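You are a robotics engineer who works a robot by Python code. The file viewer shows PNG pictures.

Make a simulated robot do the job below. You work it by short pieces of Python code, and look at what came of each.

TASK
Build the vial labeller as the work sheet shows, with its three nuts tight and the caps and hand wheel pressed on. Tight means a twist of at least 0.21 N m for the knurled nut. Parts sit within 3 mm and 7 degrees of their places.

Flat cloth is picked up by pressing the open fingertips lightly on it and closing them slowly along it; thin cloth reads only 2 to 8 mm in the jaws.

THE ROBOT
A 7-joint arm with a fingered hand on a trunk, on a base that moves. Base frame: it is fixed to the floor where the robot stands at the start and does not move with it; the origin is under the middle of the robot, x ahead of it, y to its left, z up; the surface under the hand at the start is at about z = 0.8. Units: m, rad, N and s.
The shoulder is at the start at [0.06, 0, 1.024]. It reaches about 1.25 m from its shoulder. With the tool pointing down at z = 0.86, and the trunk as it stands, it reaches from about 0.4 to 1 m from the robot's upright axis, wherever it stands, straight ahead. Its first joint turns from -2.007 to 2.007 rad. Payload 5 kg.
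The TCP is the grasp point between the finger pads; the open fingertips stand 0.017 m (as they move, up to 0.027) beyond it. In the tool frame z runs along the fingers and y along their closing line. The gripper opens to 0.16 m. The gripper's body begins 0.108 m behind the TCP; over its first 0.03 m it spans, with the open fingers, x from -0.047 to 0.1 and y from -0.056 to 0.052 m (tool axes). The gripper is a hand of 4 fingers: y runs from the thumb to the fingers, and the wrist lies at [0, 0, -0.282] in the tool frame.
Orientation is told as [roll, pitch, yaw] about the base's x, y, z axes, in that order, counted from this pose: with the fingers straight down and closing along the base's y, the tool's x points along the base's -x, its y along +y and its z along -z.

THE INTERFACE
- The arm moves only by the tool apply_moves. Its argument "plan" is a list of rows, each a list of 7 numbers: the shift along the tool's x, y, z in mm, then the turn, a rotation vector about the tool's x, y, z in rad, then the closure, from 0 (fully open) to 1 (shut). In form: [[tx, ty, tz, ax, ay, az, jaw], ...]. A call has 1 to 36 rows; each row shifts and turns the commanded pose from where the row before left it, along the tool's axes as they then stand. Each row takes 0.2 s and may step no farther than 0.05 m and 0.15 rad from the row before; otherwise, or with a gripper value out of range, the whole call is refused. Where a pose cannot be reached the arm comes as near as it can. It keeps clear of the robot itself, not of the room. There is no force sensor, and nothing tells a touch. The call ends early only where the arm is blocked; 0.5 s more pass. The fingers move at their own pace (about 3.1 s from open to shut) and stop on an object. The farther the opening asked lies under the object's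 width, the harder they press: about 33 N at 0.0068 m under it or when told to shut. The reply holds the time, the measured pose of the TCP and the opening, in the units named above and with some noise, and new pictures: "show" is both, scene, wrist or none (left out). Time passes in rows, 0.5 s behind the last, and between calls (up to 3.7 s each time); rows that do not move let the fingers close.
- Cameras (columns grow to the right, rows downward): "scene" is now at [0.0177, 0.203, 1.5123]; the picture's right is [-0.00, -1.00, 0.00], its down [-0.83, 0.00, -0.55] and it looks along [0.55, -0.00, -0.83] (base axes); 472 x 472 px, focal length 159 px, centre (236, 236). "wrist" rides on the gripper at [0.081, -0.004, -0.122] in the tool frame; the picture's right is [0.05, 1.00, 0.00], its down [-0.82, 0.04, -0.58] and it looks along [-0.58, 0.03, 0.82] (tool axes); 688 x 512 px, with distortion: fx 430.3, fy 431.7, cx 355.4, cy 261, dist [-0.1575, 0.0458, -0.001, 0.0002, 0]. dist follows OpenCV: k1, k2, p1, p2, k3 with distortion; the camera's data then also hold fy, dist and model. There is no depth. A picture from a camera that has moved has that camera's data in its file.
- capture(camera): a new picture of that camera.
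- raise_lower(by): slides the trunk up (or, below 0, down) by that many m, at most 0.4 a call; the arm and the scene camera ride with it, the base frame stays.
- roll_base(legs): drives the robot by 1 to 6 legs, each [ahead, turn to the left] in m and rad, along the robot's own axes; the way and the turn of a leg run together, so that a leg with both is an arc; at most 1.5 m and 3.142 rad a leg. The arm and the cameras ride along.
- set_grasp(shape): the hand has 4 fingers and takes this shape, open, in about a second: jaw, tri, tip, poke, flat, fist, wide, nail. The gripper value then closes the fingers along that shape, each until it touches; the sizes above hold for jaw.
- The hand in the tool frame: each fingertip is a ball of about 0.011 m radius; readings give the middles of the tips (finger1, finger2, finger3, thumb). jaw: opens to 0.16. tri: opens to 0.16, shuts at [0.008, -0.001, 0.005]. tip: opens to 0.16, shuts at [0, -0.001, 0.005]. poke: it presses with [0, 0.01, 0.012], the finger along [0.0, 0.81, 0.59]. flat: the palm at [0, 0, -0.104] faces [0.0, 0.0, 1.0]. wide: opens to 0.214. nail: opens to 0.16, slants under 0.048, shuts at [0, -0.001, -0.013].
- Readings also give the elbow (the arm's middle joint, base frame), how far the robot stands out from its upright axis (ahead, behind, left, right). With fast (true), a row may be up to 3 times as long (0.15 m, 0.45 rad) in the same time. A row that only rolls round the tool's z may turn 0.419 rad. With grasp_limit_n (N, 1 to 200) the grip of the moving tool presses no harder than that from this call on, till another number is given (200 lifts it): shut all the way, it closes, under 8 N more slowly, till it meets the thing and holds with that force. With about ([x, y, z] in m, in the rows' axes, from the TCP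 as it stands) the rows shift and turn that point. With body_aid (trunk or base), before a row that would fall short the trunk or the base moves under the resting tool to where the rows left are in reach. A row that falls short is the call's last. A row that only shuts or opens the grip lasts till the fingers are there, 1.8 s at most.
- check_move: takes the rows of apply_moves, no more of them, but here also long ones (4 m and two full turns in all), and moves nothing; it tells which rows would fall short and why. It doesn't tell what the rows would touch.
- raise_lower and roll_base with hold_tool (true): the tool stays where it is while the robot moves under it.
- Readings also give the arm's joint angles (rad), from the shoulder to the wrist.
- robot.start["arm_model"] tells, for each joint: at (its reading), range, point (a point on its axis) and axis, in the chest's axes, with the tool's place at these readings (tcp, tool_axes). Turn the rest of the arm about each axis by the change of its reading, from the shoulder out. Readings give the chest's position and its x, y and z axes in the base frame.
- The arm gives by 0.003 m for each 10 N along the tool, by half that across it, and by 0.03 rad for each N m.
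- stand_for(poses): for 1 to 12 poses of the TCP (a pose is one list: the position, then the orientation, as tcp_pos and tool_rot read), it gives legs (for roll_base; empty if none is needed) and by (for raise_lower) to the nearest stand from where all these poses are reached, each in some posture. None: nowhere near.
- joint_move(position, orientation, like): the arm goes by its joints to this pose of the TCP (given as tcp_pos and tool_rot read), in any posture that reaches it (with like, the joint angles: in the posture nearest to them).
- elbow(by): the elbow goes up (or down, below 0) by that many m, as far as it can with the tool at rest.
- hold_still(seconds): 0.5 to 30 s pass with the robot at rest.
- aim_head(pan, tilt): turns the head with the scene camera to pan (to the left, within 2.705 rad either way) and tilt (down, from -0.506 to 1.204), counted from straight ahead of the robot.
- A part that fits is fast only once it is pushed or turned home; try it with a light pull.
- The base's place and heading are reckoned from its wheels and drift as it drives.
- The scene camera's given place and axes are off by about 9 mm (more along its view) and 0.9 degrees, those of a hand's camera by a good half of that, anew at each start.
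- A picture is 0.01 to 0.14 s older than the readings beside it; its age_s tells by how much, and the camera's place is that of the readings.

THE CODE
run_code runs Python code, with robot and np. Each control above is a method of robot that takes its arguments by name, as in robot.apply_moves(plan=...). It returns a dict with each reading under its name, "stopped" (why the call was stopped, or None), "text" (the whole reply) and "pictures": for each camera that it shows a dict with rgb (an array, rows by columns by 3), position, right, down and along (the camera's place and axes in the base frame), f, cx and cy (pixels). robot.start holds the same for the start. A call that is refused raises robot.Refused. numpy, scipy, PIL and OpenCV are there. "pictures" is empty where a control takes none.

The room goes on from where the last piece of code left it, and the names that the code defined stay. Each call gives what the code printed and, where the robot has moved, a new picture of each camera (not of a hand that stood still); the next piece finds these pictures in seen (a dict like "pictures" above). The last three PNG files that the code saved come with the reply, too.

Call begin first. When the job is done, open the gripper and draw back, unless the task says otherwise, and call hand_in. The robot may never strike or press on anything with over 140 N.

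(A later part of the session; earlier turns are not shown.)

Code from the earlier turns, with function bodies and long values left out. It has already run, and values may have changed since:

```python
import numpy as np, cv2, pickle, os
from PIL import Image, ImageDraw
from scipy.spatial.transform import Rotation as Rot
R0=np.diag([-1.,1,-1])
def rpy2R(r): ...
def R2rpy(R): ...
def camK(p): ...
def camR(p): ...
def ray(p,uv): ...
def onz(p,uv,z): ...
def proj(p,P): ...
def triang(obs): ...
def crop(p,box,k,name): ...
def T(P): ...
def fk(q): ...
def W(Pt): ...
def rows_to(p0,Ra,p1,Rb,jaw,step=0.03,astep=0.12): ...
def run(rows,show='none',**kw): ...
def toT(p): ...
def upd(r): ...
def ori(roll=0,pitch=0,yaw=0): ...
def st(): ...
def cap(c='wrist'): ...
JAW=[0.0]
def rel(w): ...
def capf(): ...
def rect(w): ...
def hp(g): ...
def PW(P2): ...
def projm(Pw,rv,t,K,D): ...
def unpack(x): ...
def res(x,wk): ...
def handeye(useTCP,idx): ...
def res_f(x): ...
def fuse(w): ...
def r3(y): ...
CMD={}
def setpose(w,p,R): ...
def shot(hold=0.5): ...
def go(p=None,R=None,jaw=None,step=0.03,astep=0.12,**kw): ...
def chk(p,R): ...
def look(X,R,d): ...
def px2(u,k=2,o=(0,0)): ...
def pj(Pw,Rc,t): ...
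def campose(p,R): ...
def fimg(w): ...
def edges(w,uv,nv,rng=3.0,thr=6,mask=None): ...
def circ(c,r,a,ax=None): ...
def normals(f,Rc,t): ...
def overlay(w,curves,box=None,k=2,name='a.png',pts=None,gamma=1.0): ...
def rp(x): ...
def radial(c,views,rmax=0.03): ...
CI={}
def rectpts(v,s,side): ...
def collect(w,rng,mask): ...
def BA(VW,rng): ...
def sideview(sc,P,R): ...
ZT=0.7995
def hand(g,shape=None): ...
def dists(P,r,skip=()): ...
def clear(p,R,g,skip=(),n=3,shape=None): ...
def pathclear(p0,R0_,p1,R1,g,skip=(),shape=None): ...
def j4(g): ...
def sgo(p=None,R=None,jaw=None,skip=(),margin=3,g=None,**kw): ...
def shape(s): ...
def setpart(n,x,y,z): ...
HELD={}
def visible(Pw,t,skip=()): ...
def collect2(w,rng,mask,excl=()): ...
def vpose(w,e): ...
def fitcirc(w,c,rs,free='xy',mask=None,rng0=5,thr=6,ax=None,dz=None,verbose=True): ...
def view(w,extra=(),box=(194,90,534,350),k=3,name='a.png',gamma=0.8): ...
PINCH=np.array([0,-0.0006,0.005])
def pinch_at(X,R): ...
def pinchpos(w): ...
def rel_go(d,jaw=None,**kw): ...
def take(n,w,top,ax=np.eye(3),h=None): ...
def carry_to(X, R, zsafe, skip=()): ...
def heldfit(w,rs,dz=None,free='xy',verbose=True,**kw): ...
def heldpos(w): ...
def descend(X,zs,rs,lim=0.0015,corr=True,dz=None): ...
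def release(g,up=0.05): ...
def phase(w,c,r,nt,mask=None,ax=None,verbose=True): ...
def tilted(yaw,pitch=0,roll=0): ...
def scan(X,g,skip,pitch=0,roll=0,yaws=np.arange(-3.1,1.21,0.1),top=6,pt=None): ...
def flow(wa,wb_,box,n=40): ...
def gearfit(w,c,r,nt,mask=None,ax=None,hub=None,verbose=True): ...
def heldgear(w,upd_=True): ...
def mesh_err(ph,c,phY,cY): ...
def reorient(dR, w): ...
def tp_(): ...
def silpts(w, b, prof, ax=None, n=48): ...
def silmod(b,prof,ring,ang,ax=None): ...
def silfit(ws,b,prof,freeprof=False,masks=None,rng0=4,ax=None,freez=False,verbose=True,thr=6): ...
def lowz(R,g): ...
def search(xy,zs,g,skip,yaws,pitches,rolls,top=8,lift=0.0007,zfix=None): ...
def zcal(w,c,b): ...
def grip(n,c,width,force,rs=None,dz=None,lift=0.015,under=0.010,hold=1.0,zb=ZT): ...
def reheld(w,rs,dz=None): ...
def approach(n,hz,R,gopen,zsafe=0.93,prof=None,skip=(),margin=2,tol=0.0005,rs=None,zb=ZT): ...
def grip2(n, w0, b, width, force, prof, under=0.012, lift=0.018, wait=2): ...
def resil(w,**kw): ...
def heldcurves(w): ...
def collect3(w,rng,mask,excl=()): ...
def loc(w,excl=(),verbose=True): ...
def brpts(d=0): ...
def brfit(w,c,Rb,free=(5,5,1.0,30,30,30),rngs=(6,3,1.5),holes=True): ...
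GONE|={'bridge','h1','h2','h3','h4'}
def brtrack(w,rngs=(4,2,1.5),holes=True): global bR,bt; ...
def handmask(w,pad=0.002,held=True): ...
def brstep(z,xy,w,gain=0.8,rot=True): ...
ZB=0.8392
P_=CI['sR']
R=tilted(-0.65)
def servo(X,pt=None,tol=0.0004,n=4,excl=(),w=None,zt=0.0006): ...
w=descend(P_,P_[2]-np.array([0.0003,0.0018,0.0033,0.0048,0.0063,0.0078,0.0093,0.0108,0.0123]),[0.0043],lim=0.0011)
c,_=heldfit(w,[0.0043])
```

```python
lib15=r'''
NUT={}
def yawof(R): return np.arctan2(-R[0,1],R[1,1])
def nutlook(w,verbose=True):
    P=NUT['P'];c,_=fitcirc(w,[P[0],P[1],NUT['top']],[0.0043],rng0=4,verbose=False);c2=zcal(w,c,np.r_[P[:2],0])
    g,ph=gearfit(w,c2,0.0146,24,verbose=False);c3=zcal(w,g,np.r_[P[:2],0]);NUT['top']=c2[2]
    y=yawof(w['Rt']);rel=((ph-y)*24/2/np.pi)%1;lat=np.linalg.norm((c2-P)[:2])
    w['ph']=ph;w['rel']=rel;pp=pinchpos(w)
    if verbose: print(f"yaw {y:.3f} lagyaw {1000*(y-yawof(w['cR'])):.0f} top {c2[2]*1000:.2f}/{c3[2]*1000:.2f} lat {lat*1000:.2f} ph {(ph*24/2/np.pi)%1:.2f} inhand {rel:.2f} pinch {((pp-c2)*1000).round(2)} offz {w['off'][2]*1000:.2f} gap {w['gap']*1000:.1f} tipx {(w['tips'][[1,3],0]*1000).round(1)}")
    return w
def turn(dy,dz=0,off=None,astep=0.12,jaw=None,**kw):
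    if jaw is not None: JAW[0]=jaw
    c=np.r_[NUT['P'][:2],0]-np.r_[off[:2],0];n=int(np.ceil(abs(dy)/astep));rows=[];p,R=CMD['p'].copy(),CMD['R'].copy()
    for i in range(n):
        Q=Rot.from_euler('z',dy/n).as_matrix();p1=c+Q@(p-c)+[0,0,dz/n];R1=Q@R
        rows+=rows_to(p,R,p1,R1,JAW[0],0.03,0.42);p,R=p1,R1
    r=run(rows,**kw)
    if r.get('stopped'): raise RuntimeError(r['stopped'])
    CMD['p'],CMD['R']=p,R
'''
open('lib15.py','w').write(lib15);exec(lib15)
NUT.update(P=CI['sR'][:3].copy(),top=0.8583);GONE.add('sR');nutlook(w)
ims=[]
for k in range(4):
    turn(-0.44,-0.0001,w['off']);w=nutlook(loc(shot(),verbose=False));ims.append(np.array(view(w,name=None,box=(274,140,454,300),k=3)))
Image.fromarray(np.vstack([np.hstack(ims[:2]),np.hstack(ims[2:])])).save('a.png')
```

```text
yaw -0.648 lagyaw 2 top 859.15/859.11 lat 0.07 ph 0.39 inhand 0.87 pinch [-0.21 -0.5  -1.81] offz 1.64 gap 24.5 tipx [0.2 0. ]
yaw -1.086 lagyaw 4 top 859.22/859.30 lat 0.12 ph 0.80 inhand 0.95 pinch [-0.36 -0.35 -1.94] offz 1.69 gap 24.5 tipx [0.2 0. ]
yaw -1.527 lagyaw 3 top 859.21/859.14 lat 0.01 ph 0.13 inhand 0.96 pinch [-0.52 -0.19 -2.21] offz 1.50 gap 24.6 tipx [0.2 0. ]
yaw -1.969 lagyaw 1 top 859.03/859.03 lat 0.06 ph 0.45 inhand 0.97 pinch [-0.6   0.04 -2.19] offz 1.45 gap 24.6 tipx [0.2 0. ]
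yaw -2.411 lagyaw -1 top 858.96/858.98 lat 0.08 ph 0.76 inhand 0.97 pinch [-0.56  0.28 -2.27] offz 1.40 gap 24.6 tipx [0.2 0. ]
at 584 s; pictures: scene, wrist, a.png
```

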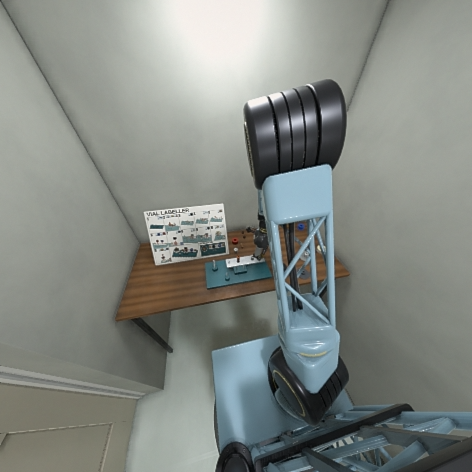

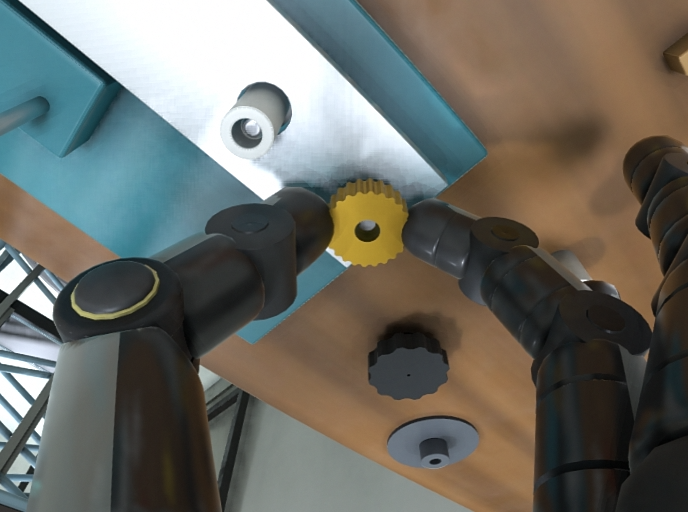

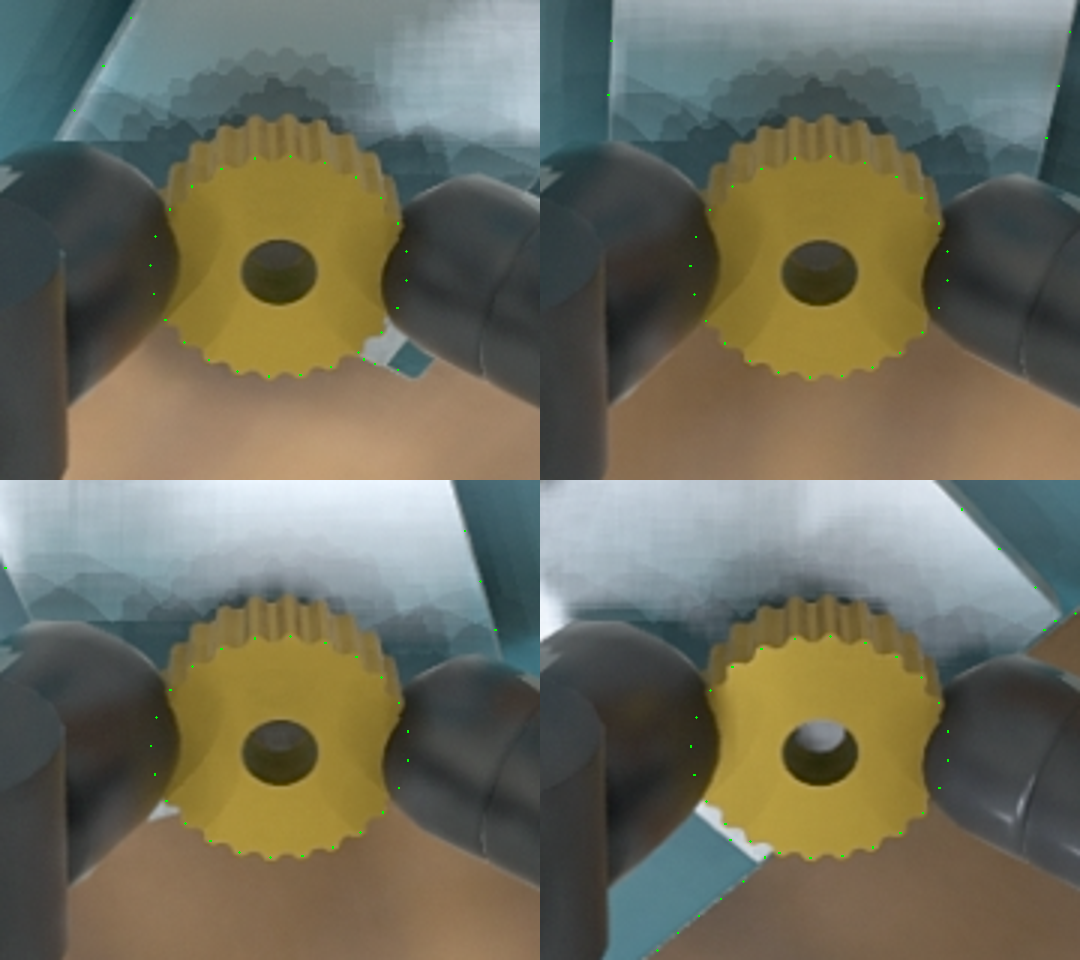

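```python
def regrip(w,y0,zp,force,gopen=0.038,under=0.014):
    off=w['off'].copy();j=j4(gopen);JAW[0]=j;run([[0,0,0,0,0,0,j]]*3)
    turn(y0-yawof(CMD['R']),0,off,astep=0.15)
    for i in range(3):
        w=loc(shot(),verbose=False);e=np.r_[NUT['P'][:2],zp]-w['P']-w['Rt']@NUT.get('pt',PINCH)
        if np.abs(e).max()>0.005: raise RuntimeError('off '+str(e))
        if (np.hypot(*e[:2])<0.0005 and abs(e[2])<0.0005) or i==2: break
        rel_go(e*0.85)
    nutlook(w,False);w0=w
    j=j4(0.030-under);JAW[0]=j;run([[0,0,0,0,0,0,j]]*2,grasp_limit_n=force)
    w=nutlook(loc(shot(),verbose=False),False);w['open']=w0;return w
def stroke(w,y0,y1,zp,force):
    wa=regrip(w,y0,zp,force);t0_=NUT['top']
    turn(y1-y0,(y1-y0)/2/np.pi*0.00125,wa['off']);w=nutlook(loc(shot(),verbose=False))
    w['slip']=(w['rel']-wa['rel']+0.5)%1-0.5;w['dz']=NUT['top']-t0_;print('     slip',round(w['slip'],2),'dz',round(w['dz']*1000,2),'start top',round(t0_*1000,2),'gap0',wa['gap']);return w
HELD.clear();HELD.update(n='nut2',t=np.array([0,0,0.018]),R=R0.copy(),h=0.0152)
for k in range(5):
    w=stroke(w,-0.65,-2.45,0.8554,12)
    if abs(w['slip'])>0.2: break
view(w);
```

```text
yaw -2.446 lagyaw 4 top 858.71/858.74 lat 0.09 ph 0.23 inhand 0.58 pinch [-0.26  0.43 -3.76] offz -0.00 gap 26.3 tipx [0.2 0.2]
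     slip 0.34 dz -0.19 start top 858.9 gap0 0.0274
at 596 s; pictures: scene, wrist, a.png
```

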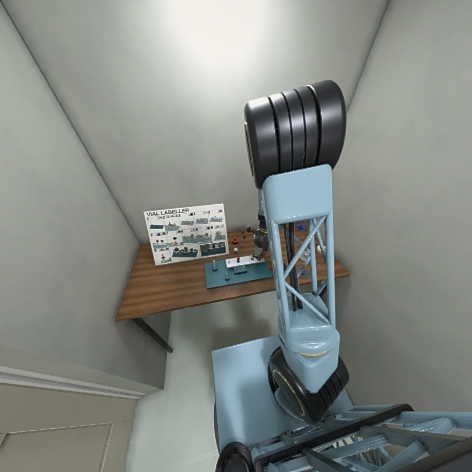

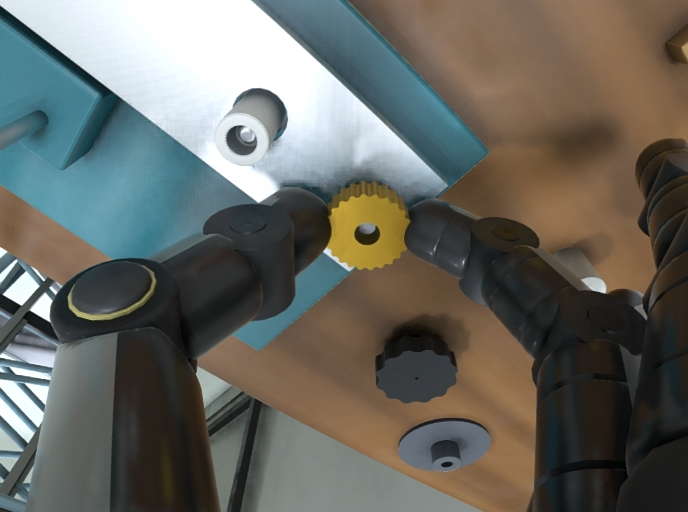

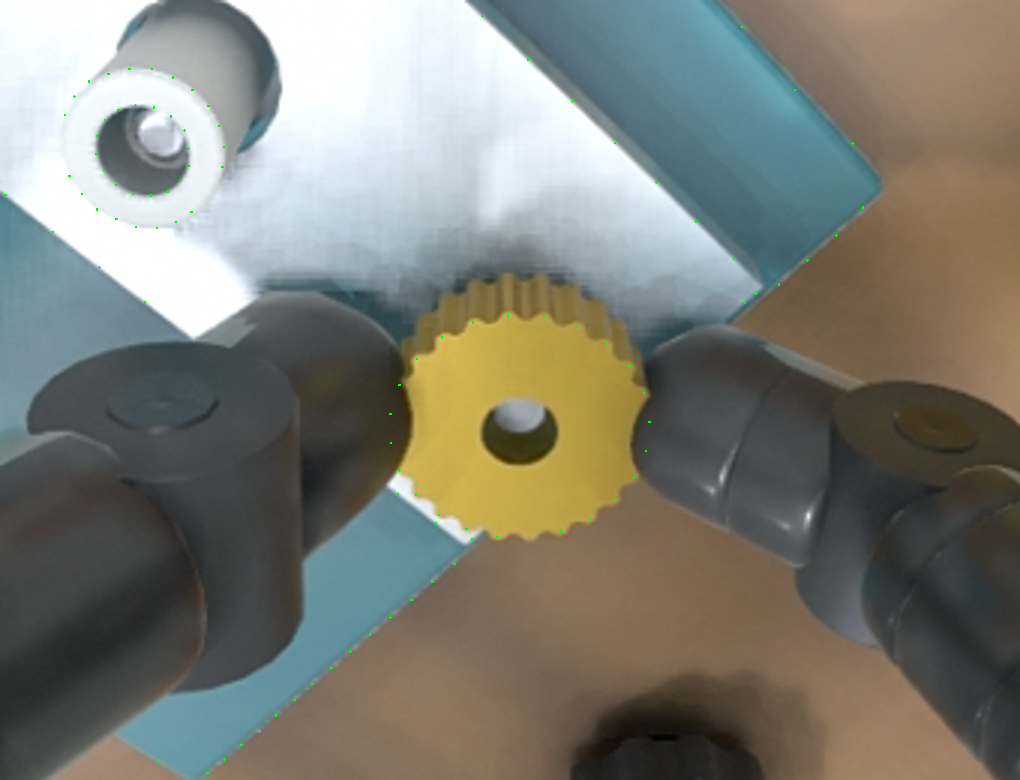

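```python
def regrip(w,y0,zp,force,gopen=0.038,under=0.014):
    off=w['off'].copy();j=j4(gopen);JAW[0]=j;run([[0,0,0,0,0,0,j]]*3)
    turn(y0-yawof(CMD['R']),0,off,astep=0.15)
    for i in range(3):
        w=loc(shot(),verbose=False);e=np.r_[NUT['P'][:2],zp]-w['P']-w['Rt']@NUT.get('pt',PINCH)
        if np.abs(e).max()>0.005: raise RuntimeError('off '+str(e))
        if (np.hypot(*e[:2])<0.0005 and abs(e[2])<0.0005) or i==2: break
        rel_go(e*0.85)
    nutlook(w,False);w0=w
    j=j4(0.030-under);JAW[0]=j;run([[0,0,0,0,0,0,j]]*2,grasp_limit_n=force)
    w=nutlook(loc(shot(1.5),verbose=False),False);w['open']=w0;return w
for k in range(4):
    w=stroke(w,-0.65,-2.45,0.8554,14)
    if abs(w['slip'])>0.25: break
view(w);
```

```text
yaw -2.451 lagyaw -1 top 858.39/858.46 lat 0.17 ph 0.21 inhand 0.57 pinch [-0.34  0.27 -2.87] offz 0.51 gap 25.1 tipx [ 0.  -0.4]
     slip -0.06 dz -0.17 start top 858.56 gap0 0.0259
yaw -2.453 lagyaw -3 top 857.90/857.98 lat 0.19 ph 0.52 inhand 0.89 pinch [-0.11 -0.11 -3.54] offz 0.72 gap 25.0 tipx [ 0.1 -0.9]
     slip 0.14 dz -0.34 start top 858.23 gap0 0.0258
yaw -2.454 lagyaw -4 top 857.62/857.70 lat 0.11 ph 0.78 inhand 0.15 pinch [-1.14  0.08 -3.18] offz 1.16 gap 25.5 tipx [-0.5  0.3]
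     slip 0.14 dz -0.22 start top 857.84 gap0 0.0265
yaw -2.455 lagyaw -5 top 857.27/857.31 lat 0.19 ph 0.93 inhand 0.30 pinch [-0.09  0.42 -2.46] offz 1.62 gap 25.8 tipx [0.3 0.6]
     slip 0.02 dz -0.15 start top 857.42 gap0 0.0262
at 651 s; pictures: scene, wrist, a.png
```

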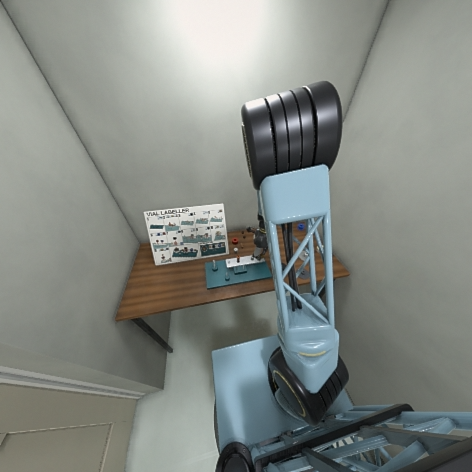

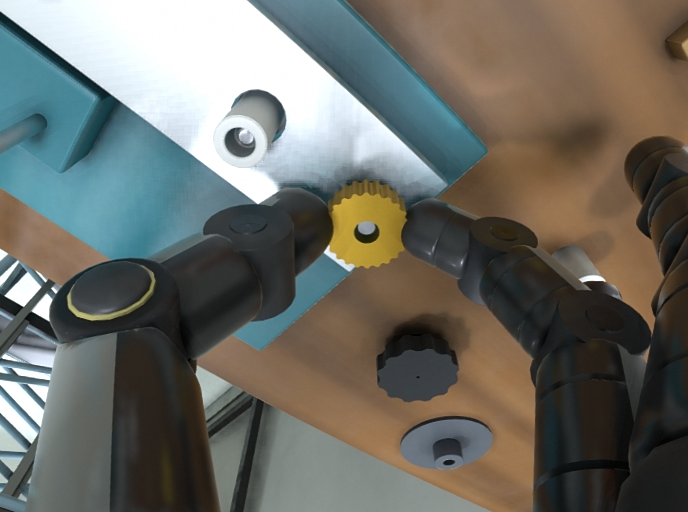

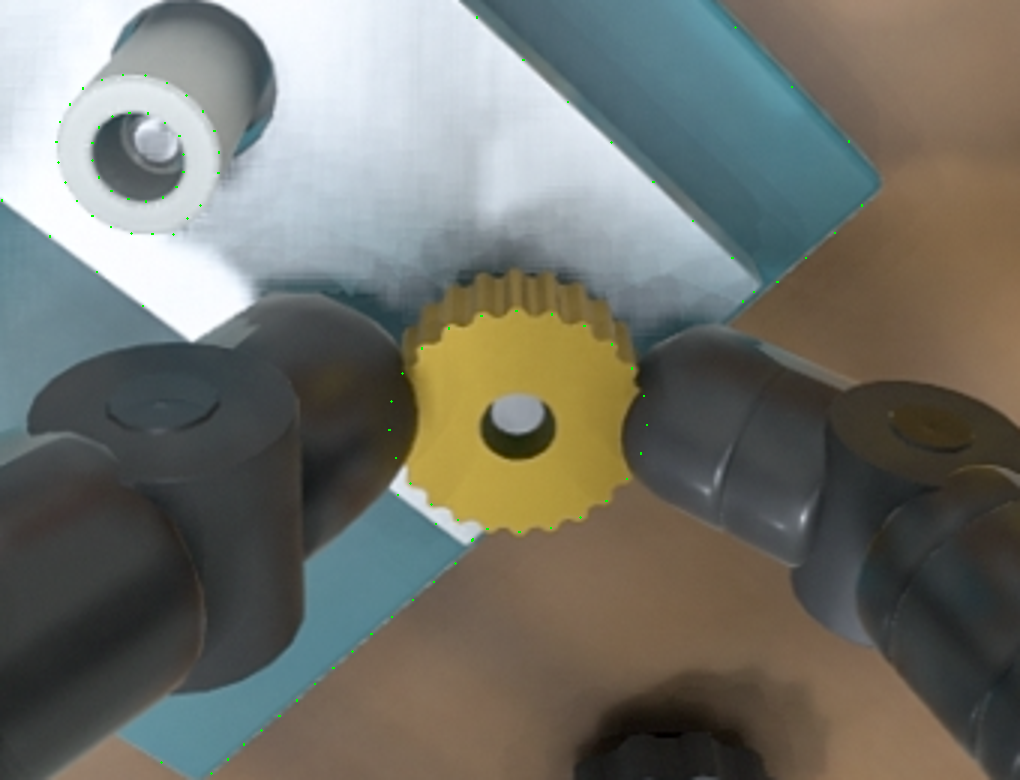

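```python
def stroke(w,y0,y1,zp,force):
    wa=regrip(w,y0,zp,force);t0_=NUT['top']
    turn(y1-y0,0,wa['off']);w=nutlook(loc(shot(),verbose=False))
    w['slip']=(w['rel']-wa['rel']+0.5)%1-0.5;w['dz']=NUT['top']-t0_;print('     slip',round(w['slip'],2),'dz',round(w['dz']*1000,2),'start top',round(t0_*1000,2),'gap0',wa['gap']);return w
rel_go([0,0,0.0012])
for k in range(6):
    w=stroke(w,-0.65,-2.45,0.8556,14)
    if abs(w['slip'])>0.3: break
view(w);
```

```text
yaw -2.462 lagyaw -12 top 856.94/856.92 lat 0.17 ph 0.39 inhand 0.80 pinch [-1.07  0.32 -1.9 ] offz 1.81 gap 24.4 tipx [ 0.5 -0.3]
     slip 0.3 dz -0.13 start top 857.07 gap0 0.0257
yaw -2.460 lagyaw -10 top 856.66/856.70 lat 0.18 ph 0.46 inhand 0.86 pinch [ 0.72  0.12 -0.94] offz 2.12 gap 26.0 tipx [0.5 0. ]
     slip -0.02 dz -0.08 start top 856.74 gap0 0.0264
yaw -2.461 lagyaw -11 top 856.26/856.27 lat 0.14 ph 0.71 inhand 0.11 pinch [-0.16  0.48 -0.19] offz 2.51 gap 24.7 tipx [ 0.1 -0.5]
     slip 0.09 dz -0.09 start top 856.36 gap0 0.0248
yaw -2.468 lagyaw -18 top 855.99/855.89 lat 0.04 ph 0.16 inhand 0.58 pinch [-0.14  0.4  -0.65] offz 1.78 gap 24.5 tipx [-0.2 -0.5]
     slip 0.34 dz 0.01 start top 855.98 gap0 0.0252
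at 707 s; pictures: scene, wrist, a.png
```

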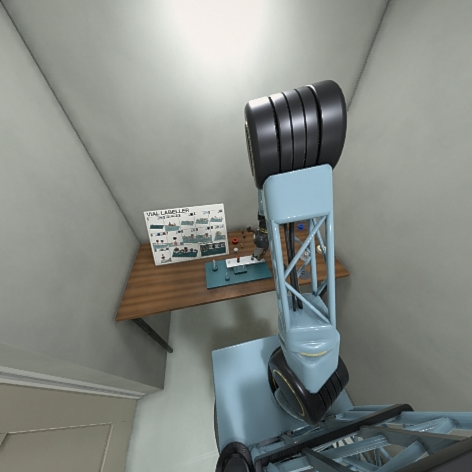

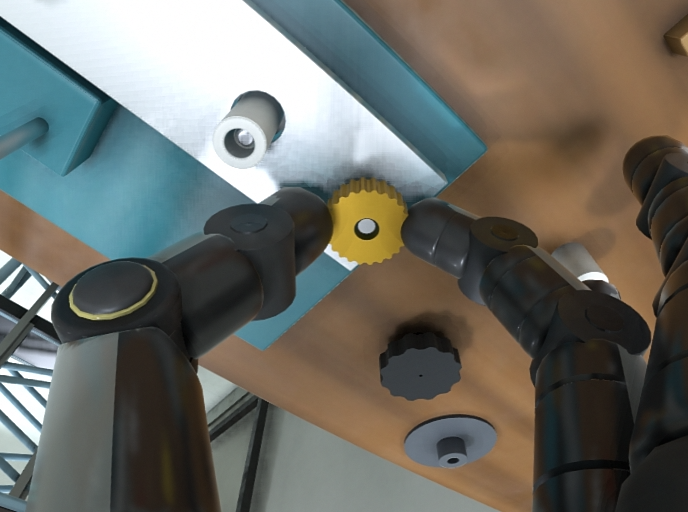

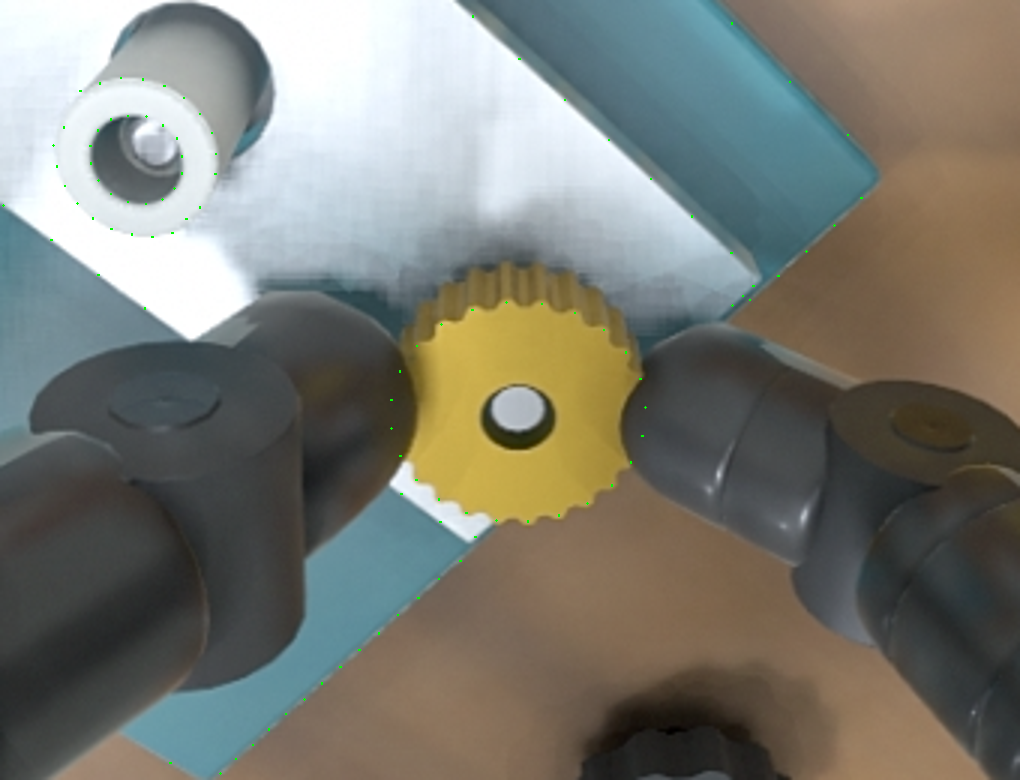

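```python
def stroke2(w,y0,nseg,zp,force,seg=0.3927):
    wa=regrip(w,y0,zp,force);w=wa;print('start top',round(NUT['top']*1000,2),'ph',round((wa['ph']*24/2/np.pi)%1,2),'gap',wa['gap']);stuck=False
    for i in range(nseg):
        turn(-seg,0,wa['off']);w1=nutlook(loc(shot(),verbose=False),False)
        sl=(w1['rel']-w['rel']+0.5)%1-0.5;dph=((w1['ph']-w['ph'])*24/2/np.pi+0.5)%1-0.5;w=w1
        print(f"   yaw {yawof(w['Rt']):.2f} top {NUT['top']*1000:.2f} slip {sl:.2f} dph {dph:.2f} gap {w['gap']*1000:.1f} offz {w['off'][2]*1000:.1f} lagyaw {1000*(yawof(w['Rt'])-yawof(w['cR'])):.0f} tipx {(w['tips'][[1,3],0]*1000).round(1)}")
        if abs(sl)>0.28 and i>0 or abs(dph)<0.1: stuck=True;break
    return w,stuck
for k in range(6):
    w,stuck=stroke2(w,-0.75,4,0.8552,16)
    if stuck: break
view(w);
```

```text
start top 855.67 ph 0.15 gap 0.0244
   yaw -1.16 top 855.69 slip 0.21 dph -0.30 gap 24.0 offz 1.6 lagyaw -19 tipx [-0.5  0.2]
   yaw -1.55 top 855.62 slip 0.10 dph -0.40 gap 24.6 offz 1.7 lagyaw -18 tipx [-0.5  0.2]
   yaw -1.95 top 855.62 slip 0.05 dph -0.45 gap 24.6 offz 1.6 lagyaw -18 tipx [-0.5  0.2]
   yaw -2.34 top 855.67 slip 0.09 dph -0.40 gap 24.6 offz 1.9 lagyaw -15 tipx [-0.5  0.2]
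start top 855.44 ph 0.68 gap 0.0257
   yaw -1.16 top 855.55 slip 0.10 dph -0.38 gap 25.8 offz 1.9 lagyaw -15 tipx [0.  0.3]
   yaw -1.55 top 855.45 slip 0.03 dph -0.48 gap 25.1 offz 2.0 lagyaw -17 tipx [0.1 0.3]
   yaw -1.95 top 855.38 slip 0.02 dph -0.50 gap 25.1 offz 2.3 lagyaw -21 tipx [0.1 0.3]
   yaw -2.34 top 855.50 slip 0.01 dph -0.48 gap 25.1 offz 1.8 lagyaw -17 tipx [0.1 0.3]
start top 855.11 ph 0.86 gap 0.0271
   yaw -1.16 top 855.18 slip 0.11 dph -0.39 gap 26.7 offz 1.8 lagyaw -18 tipx [0.1 0.3]
   yaw -1.56 top 855.03 slip 0.00 dph 0.49 gap 26.6 offz 1.8 lagyaw -21 tipx [0.1 0.3]
   yaw -1.95 top 855.12 slip 0.02 dph -0.47 gap 26.6 offz 2.2 lagyaw -18 tipx [0.1 0.3]
   yaw -2.34 top 855.01 slip 0.01 dph 0.50 gap 26.8 offz 2.0 lagyaw -22 tipx [0.1 0.3]
start top 854.9 ph 0.98 gap 0.0269
   yaw -1.16 top 854.89 slip 0.09 dph -0.39 gap 26.6 offz 2.7 lagyaw -20 tipx [-0.3 -0.3]
   yaw -1.55 top 854.80 slip 0.01 dph -0.48 gap 26.3 offz 2.7 lagyaw -19 tipx [-0.5 -0.3]
   yaw -1.96 top 854.83 slip 0.02 dph 0.49 gap 26.0 offz 3.0 lagyaw -28 tipx [-0.5 -0.4]
   yaw -2.34 top 854.66 slip 0.03 dph -0.45 gap 25.8 offz 2.4 lagyaw -23 tipx [-0.5 -0.4]
start top 854.5 ph 0.15 gap 0.026
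   yaw -1.16 top 854.56 slip 0.08 dph -0.39 gap 25.9 offz 2.3 lagyaw -18 tipx [ 0.2 -0.7]
   yaw -1.56 top 854.54 slip 0.09 dph -0.43 gap 25.9 offz 2.3 lagyaw -23 tipx [ 0.2 -0.7]
   yaw -1.95 top 854.44 slip 0.14 dph -0.36 gap 25.9 offz 2.5 lagyaw -21 tipx [ 0.2 -0.7]
   yaw -2.34 top 855.40 slip 0.27 dph -0.22 gap 25.9 offz 2.8 lagyaw -18 tipx [ 0.2 -0.7]
start top 854.39 ph 0.8 gap 0.0279
   yaw -1.17 top 855.78 slip 0.47 dph -0.04 gap 27.9 offz 3.7 lagyaw -25 tipx [-0.3 -0.5]
at 795 s; pictures: scene, wrist, a.png
```

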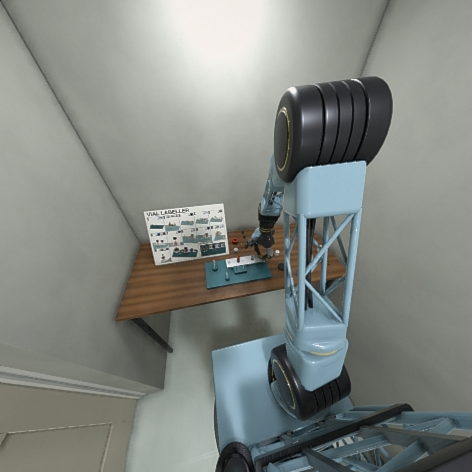

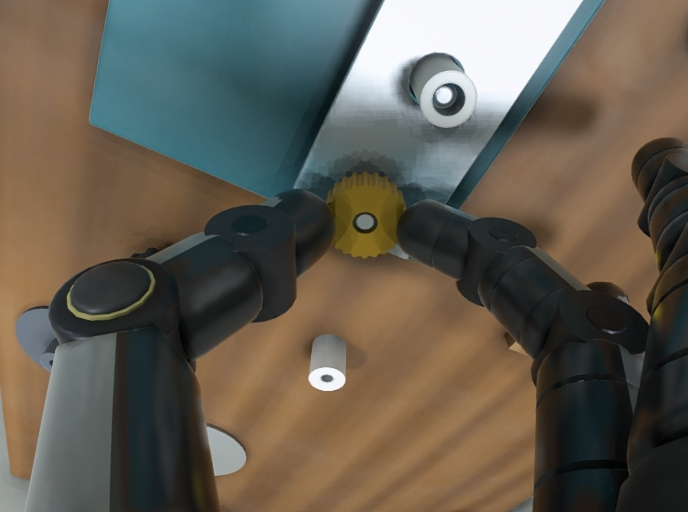

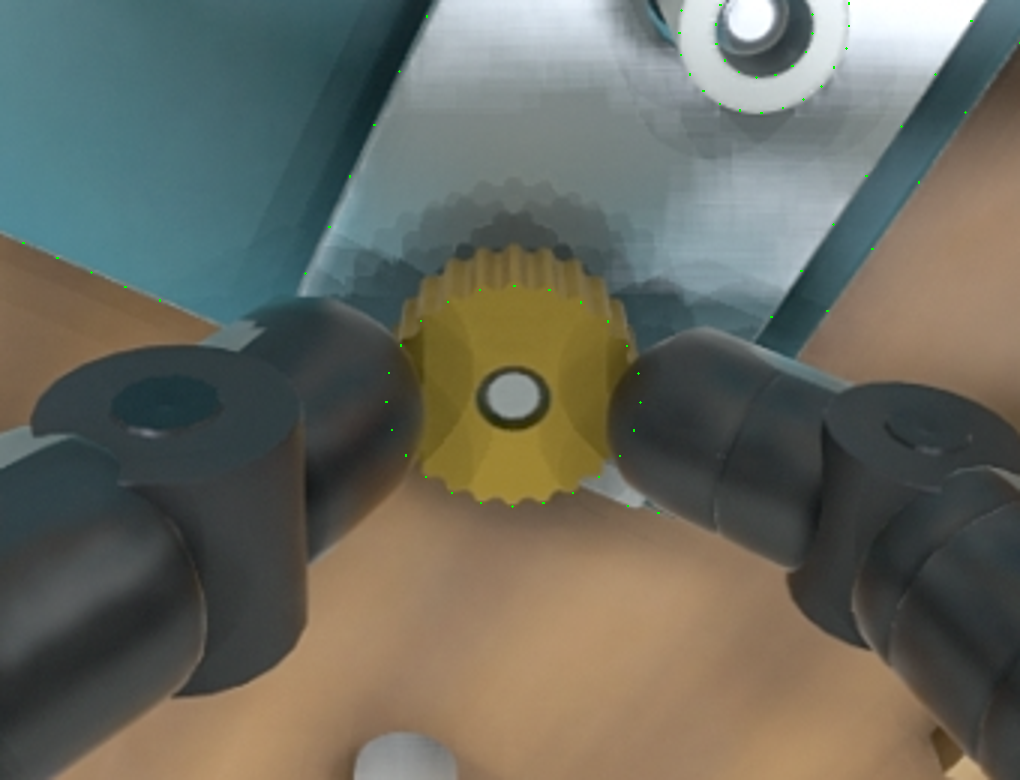

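```python
def nutlook(w,verbose=True):
    P=NUT['P'];g,ph=gearfit(w,[P[0],P[1],NUT['top']],0.0146,24,verbose=False);c2=zcal(w,g,np.r_[P[:2],0]);g,ph=gearfit(w,c2,0.0146,24,verbose=False);c2=zcal(w,g,np.r_[P[:2],0]);NUT['top']=c2[2]
    y=yawof(w['Rt']);rel=((ph-y)*24/2/np.pi)%1;lat=np.linalg.norm((c2-P)[:2])
    w['ph']=ph;w['rel']=rel;pp=pinchpos(w);w['lag']=1000*(y-yawof(w['cR']))
    if verbose: print(f"yaw {y:.4f} lagyaw {w['lag']:.1f} top {c2[2]*1000:.2f} lat {lat*1000:.2f} ph {(ph*24/2/np.pi)%1:.3f} pinch {((pp-c2)*1000).round(2)} offz {w['off'][2]*1000:.2f} gap {w['gap']*1000:.1f} q7 {w['q'][6]}")
    return w
NUT['top']=0.8544;nutlook(w)
go(jaw=j4(0.038));w=nutlook(loc(shot(1.5),verbose=False));view(w);
print(clear(np.r_[NUT['P'][:2],0.852]-tilted(-1.57)@PINCH,tilted(-1.57),0.026,('sR',),3))
```

```text
yaw -1.1678 lagyaw -25.1 top 854.57 lat 0.00 ph 0.750 pinch [ 0.42 -0.64  2.04] offz 3.72 gap 27.9 q7 -0.693
yaw -1.1687 lagyaw -26.0 top 854.32 lat 0.01 ph 0.771 pinch [ 0.36 -0.52  0.85] offz 2.28 gap 38.1 q7 -0.695
[(-1.6, 'bridge', 'fnail'), (13.5, 'sp1', 'finger'), (20.1, 'plate', 'tnail')]
at 798 s; pictures: scene, wrist, a.png
```

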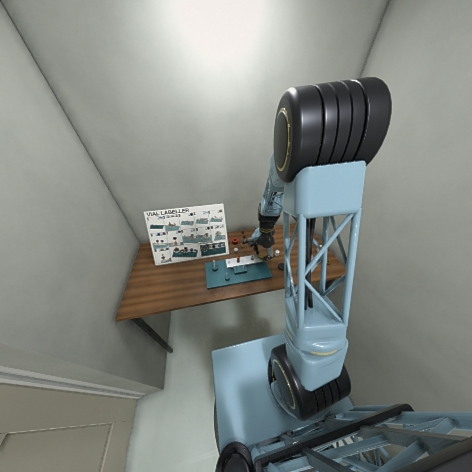

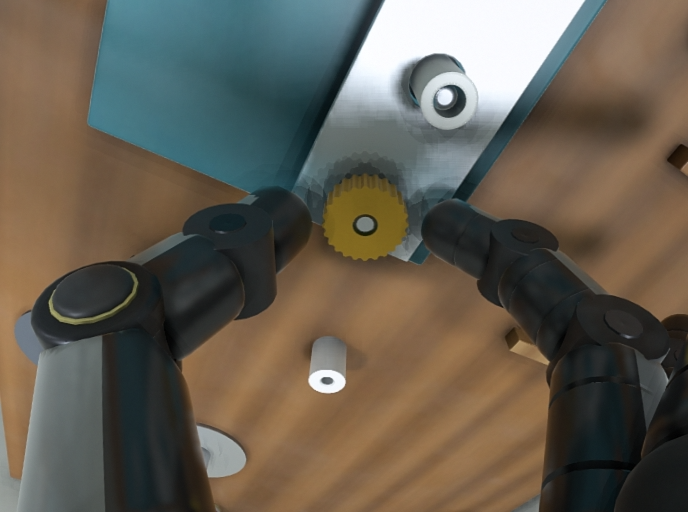

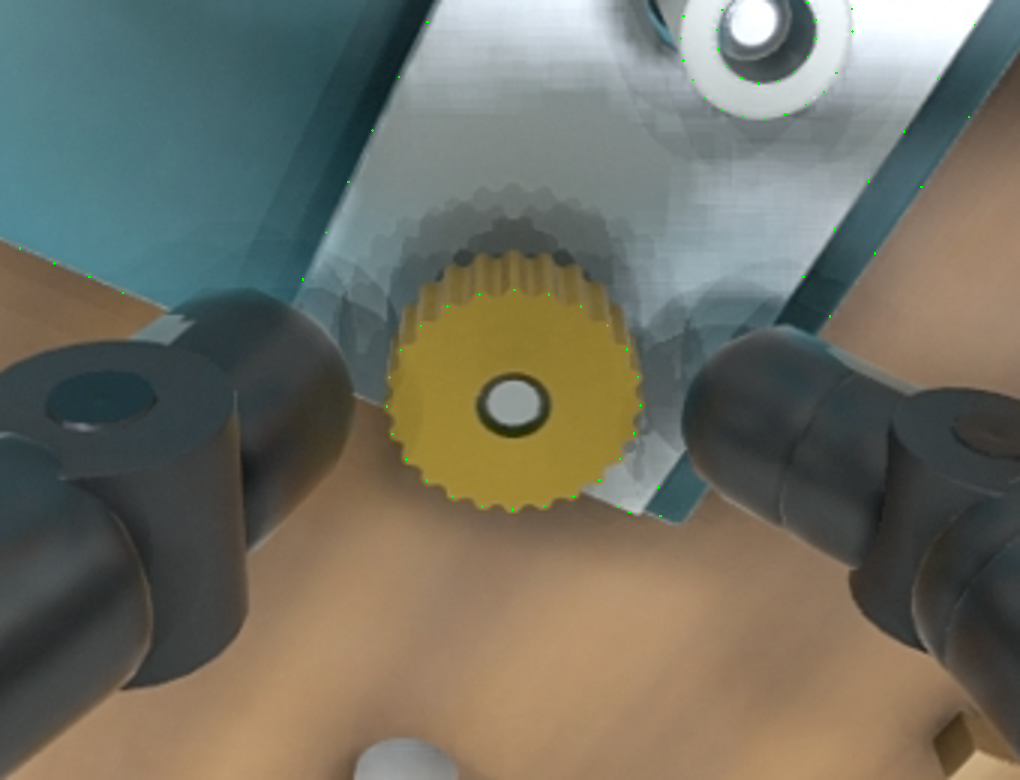

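```python
def tighten(w,y0,zp,force,n,seg=0.09,dz=0.0):
    wa=regrip(w,y0,zp,force,under=0.022);w=nutlook(loc(shot(1.0),verbose=False));tot=0;print('open lag',round(wa['open']['lag'],1),'open off z',round(wa['open']['off'][2]*1000,2),'open ph',round((wa['open']['ph']*24/2/np.pi)%1,3))
    for i in range(n):
        turn(-seg,dz,wa['off']);w1=nutlook(loc(shot(0),verbose=False));d=((w1['ph']-w['ph'])*24/2/np.pi+0.7)%1-0.7;tot+=d*2*np.pi/24;w=w1
    print('nut turned',round(tot,3),'of',-seg*n);return w
w=tighten(w,-1.33,0.8535,30,6);view(w);
```

```text
yaw -1.3525 lagyaw -22.5 top 854.41 lat 0.09 ph 0.758 pinch [-0.11 -0.39 -1.47] offz 1.48 gap 23.4 q7 -0.534
open lag -24.5 open off z 2.37 open ph 0.777
yaw -1.4415 lagyaw -21.5 top 854.43 lat 0.05 ph 0.740 pinch [-0.15 -0.11 -1.32] offz 1.66 gap 23.7 q7 -0.454
yaw -1.5333 lagyaw -23.3 top 854.48 lat 0.02 ph 0.749 pinch [-0.2  -0.53 -1.51] offz 1.51 gap 23.9 q7 -0.375
yaw -1.6233 lagyaw -23.3 top 854.40 lat 0.03 ph 0.708 pinch [-0.23  0.25 -1.09] offz 1.85 gap 23.9 q7 -0.293
yaw -1.7085 lagyaw -18.5 top 854.33 lat 0.03 ph 0.499 pinch [-0.26  0.33 -1.18] offz 1.69 gap 23.7 q7 -0.218
yaw -1.7948 lagyaw -14.8 top 854.37 lat 0.03 ph 0.238 pinch [-0.26  0.43 -1.18] offz 1.74 gap 23.7 q7 -0.143
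yaw -1.8900 lagyaw -20.0 top 854.52 lat 0.02 ph 0.905 pinch [-0.25  0.49 -1.14] offz 1.92 gap 23.7 q7 -0.059
nut turned -0.223 of -0.54
at 808 s; pictures: scene, wrist, a.png
```

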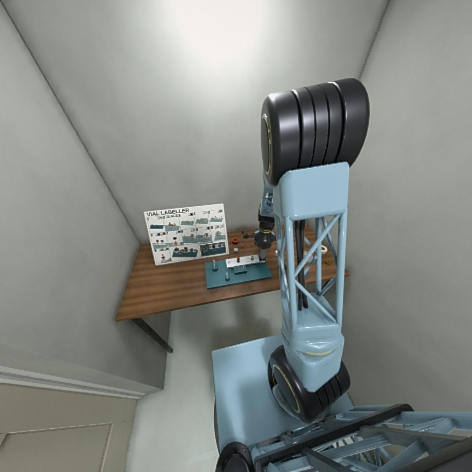

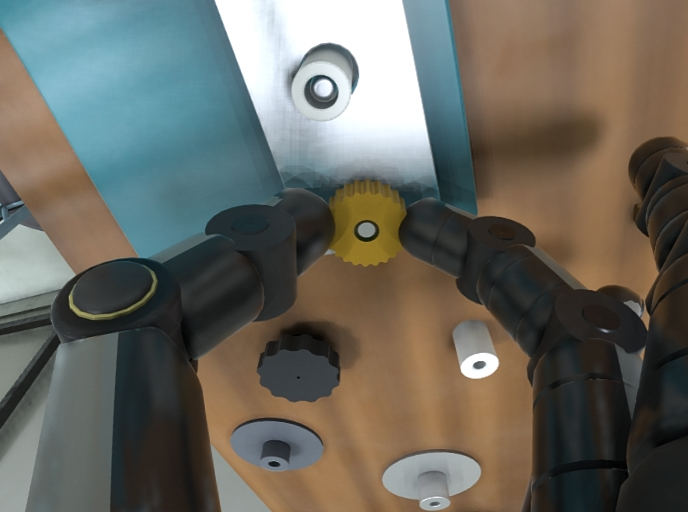

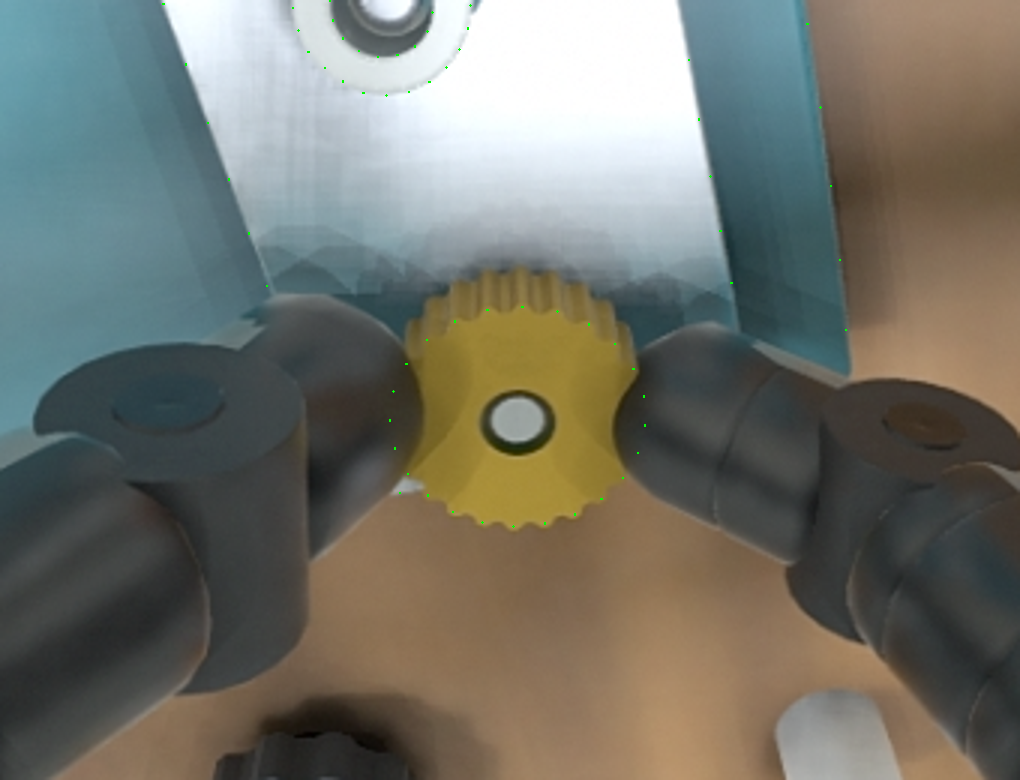

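```python
w=tighten(w,-0.9,0.8549,30,12,seg=0.1);view(w);
```

```text
yaw -0.9241 lagyaw -24.1 top 854.27 lat 0.05 ph 0.947 pinch [-0.23  0.11  0.77] offz 1.88 gap 22.4 q7 -0.915
open lag -27.3 open off z 2.47 open ph 0.957
yaw -1.0198 lagyaw -19.8 top 854.05 lat 0.12 ph 0.747 pinch [-0.19 -0.03  0.79] offz 1.68 gap 22.4 q7 -0.827
yaw -1.1150 lagyaw -15.0 top 854.41 lat 0.04 ph 0.400 pinch [-0.11 -0.05  0.35] offz 1.61 gap 22.4 q7 -0.738
yaw -1.2144 lagyaw -14.4 top 854.37 lat 0.01 ph 0.076 pinch [-0.18 -0.04  0.28] offz 1.50 gap 22.4 q7 -0.649
yaw -1.3128 lagyaw -12.8 top 854.42 lat 0.03 ph 0.782 pinch [-0.28  0.31  0.77] offz 2.03 gap 22.4 q7 -0.567
yaw -1.4154 lagyaw -15.4 top 854.43 lat 0.10 ph 0.537 pinch [-0.38  0.98  0.97] offz 2.24 gap 22.4 q7 -0.475
yaw -1.5201 lagyaw -20.1 top 854.35 lat 0.02 ph 0.568 pinch [-0.34  3.17  2.17] offz 3.36 gap 21.7 q7 -0.377
yaw -1.6218 lagyaw -21.8 top 854.50 lat 0.38 ph 0.577 pinch [2.9  3.23 6.93] offz 8.28 gap 18.4 q7 -0.288
yaw -1.7143 lagyaw -14.3 top 854.52 lat 0.25 ph 0.508 pinch [3.05 2.33 6.91] offz 8.28 gap 18.4 q7 -0.208
yaw -1.8134 lagyaw -13.4 top 855.14 lat 0.28 ph 0.190 pinch [3.37 1.87 6.44] offz 8.44 gap 18.4 q7 -0.115
yaw -1.9133 lagyaw -13.3 top 854.98 lat 0.19 ph 0.844 pinch [3.33 1.58 6.74] offz 8.57 gap 18.4 q7 -0.033
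yaw -2.0110 lagyaw -11.0 top 854.47 lat 0.00 ph 0.561 pinch [3.29 1.43 7.24] offz 8.57 gap 18.4 q7 0.061
yaw -2.1107 lagyaw -10.7 top 850.66 lat 0.75 ph 0.331 pinch [ 4.12  0.63 11.01] offz 8.52 gap 18.4 q7 0.126
nut turned -0.685 of -1.2000000000000002
at 825 s; pictures: scene, wrist, a.png
```

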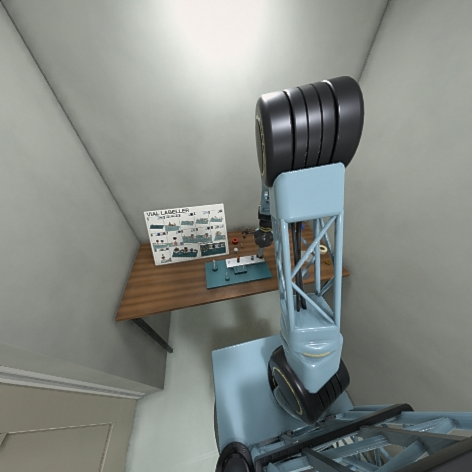

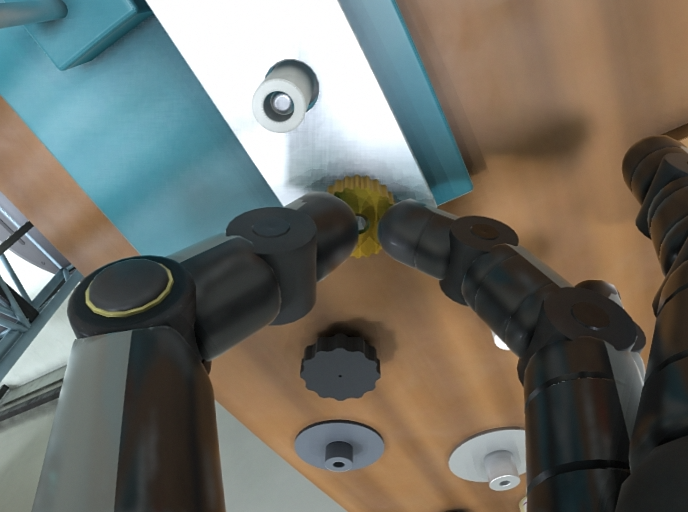

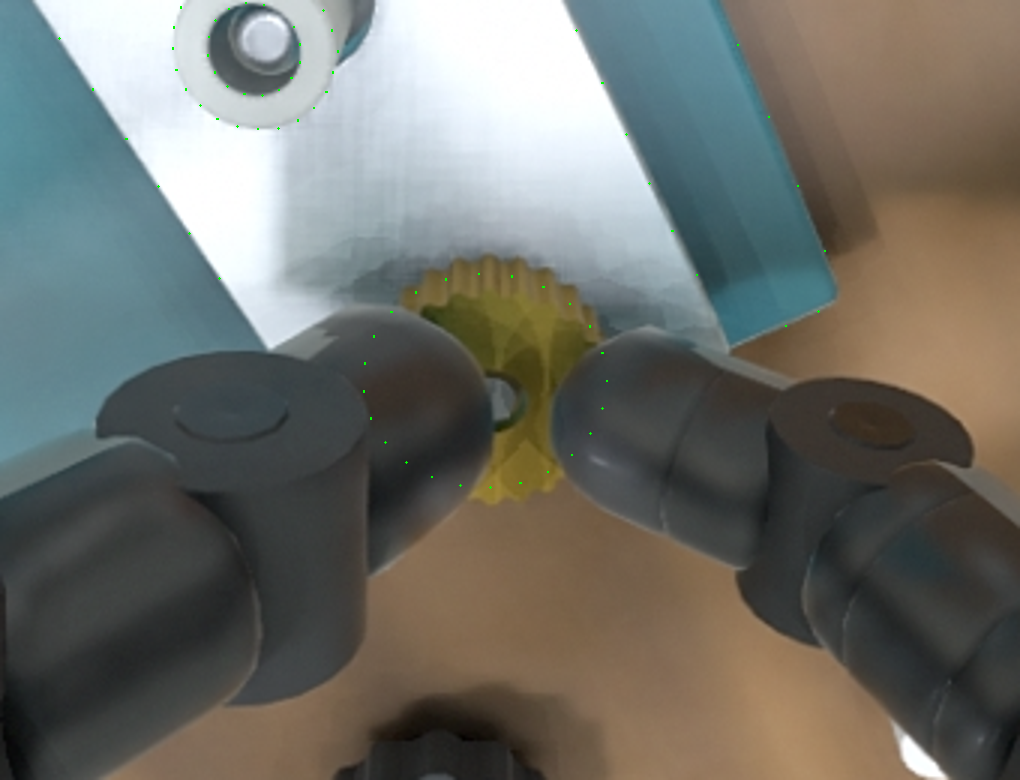

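```python
NUT['top']=0.8544
rel_go([0,0,0.003],jaw=j4(0.040),step=0.001);w=nutlook(loc(shot(1.5),verbose=False))
HELD.clear();setpart('nut2',*NUT['P'][:2],ZB)
rel_go([0,0,0.05],step=0.01);w=nutlook(loc(shot()));view(w,box=(0,0,688,512),k=2);
```

```text
yaw -2.1252 lagyaw -25.2 top 854.44 lat 0.10 ph 0.236 pinch [0.01 0.65 3.81] offz 2.09 gap 39.5 q7 0.138
loc P [395.3 -73.4 913.9] off [-1.34 -1.79  2.73] E [ 0.3  0.3 -1.  -0.  -0.1 -0.3] sd [0.1  0.08 0.18] n 162 med 0.25 gap 0.0395
yaw -2.1251 lagyaw -25.1 top 854.43 lat 0.05 ph 0.243 pinch [ 0.12  0.91 54.45] offz 2.73 gap 39.5 q7 0.208
at 830 s; pictures: scene, wrist, a.png
```

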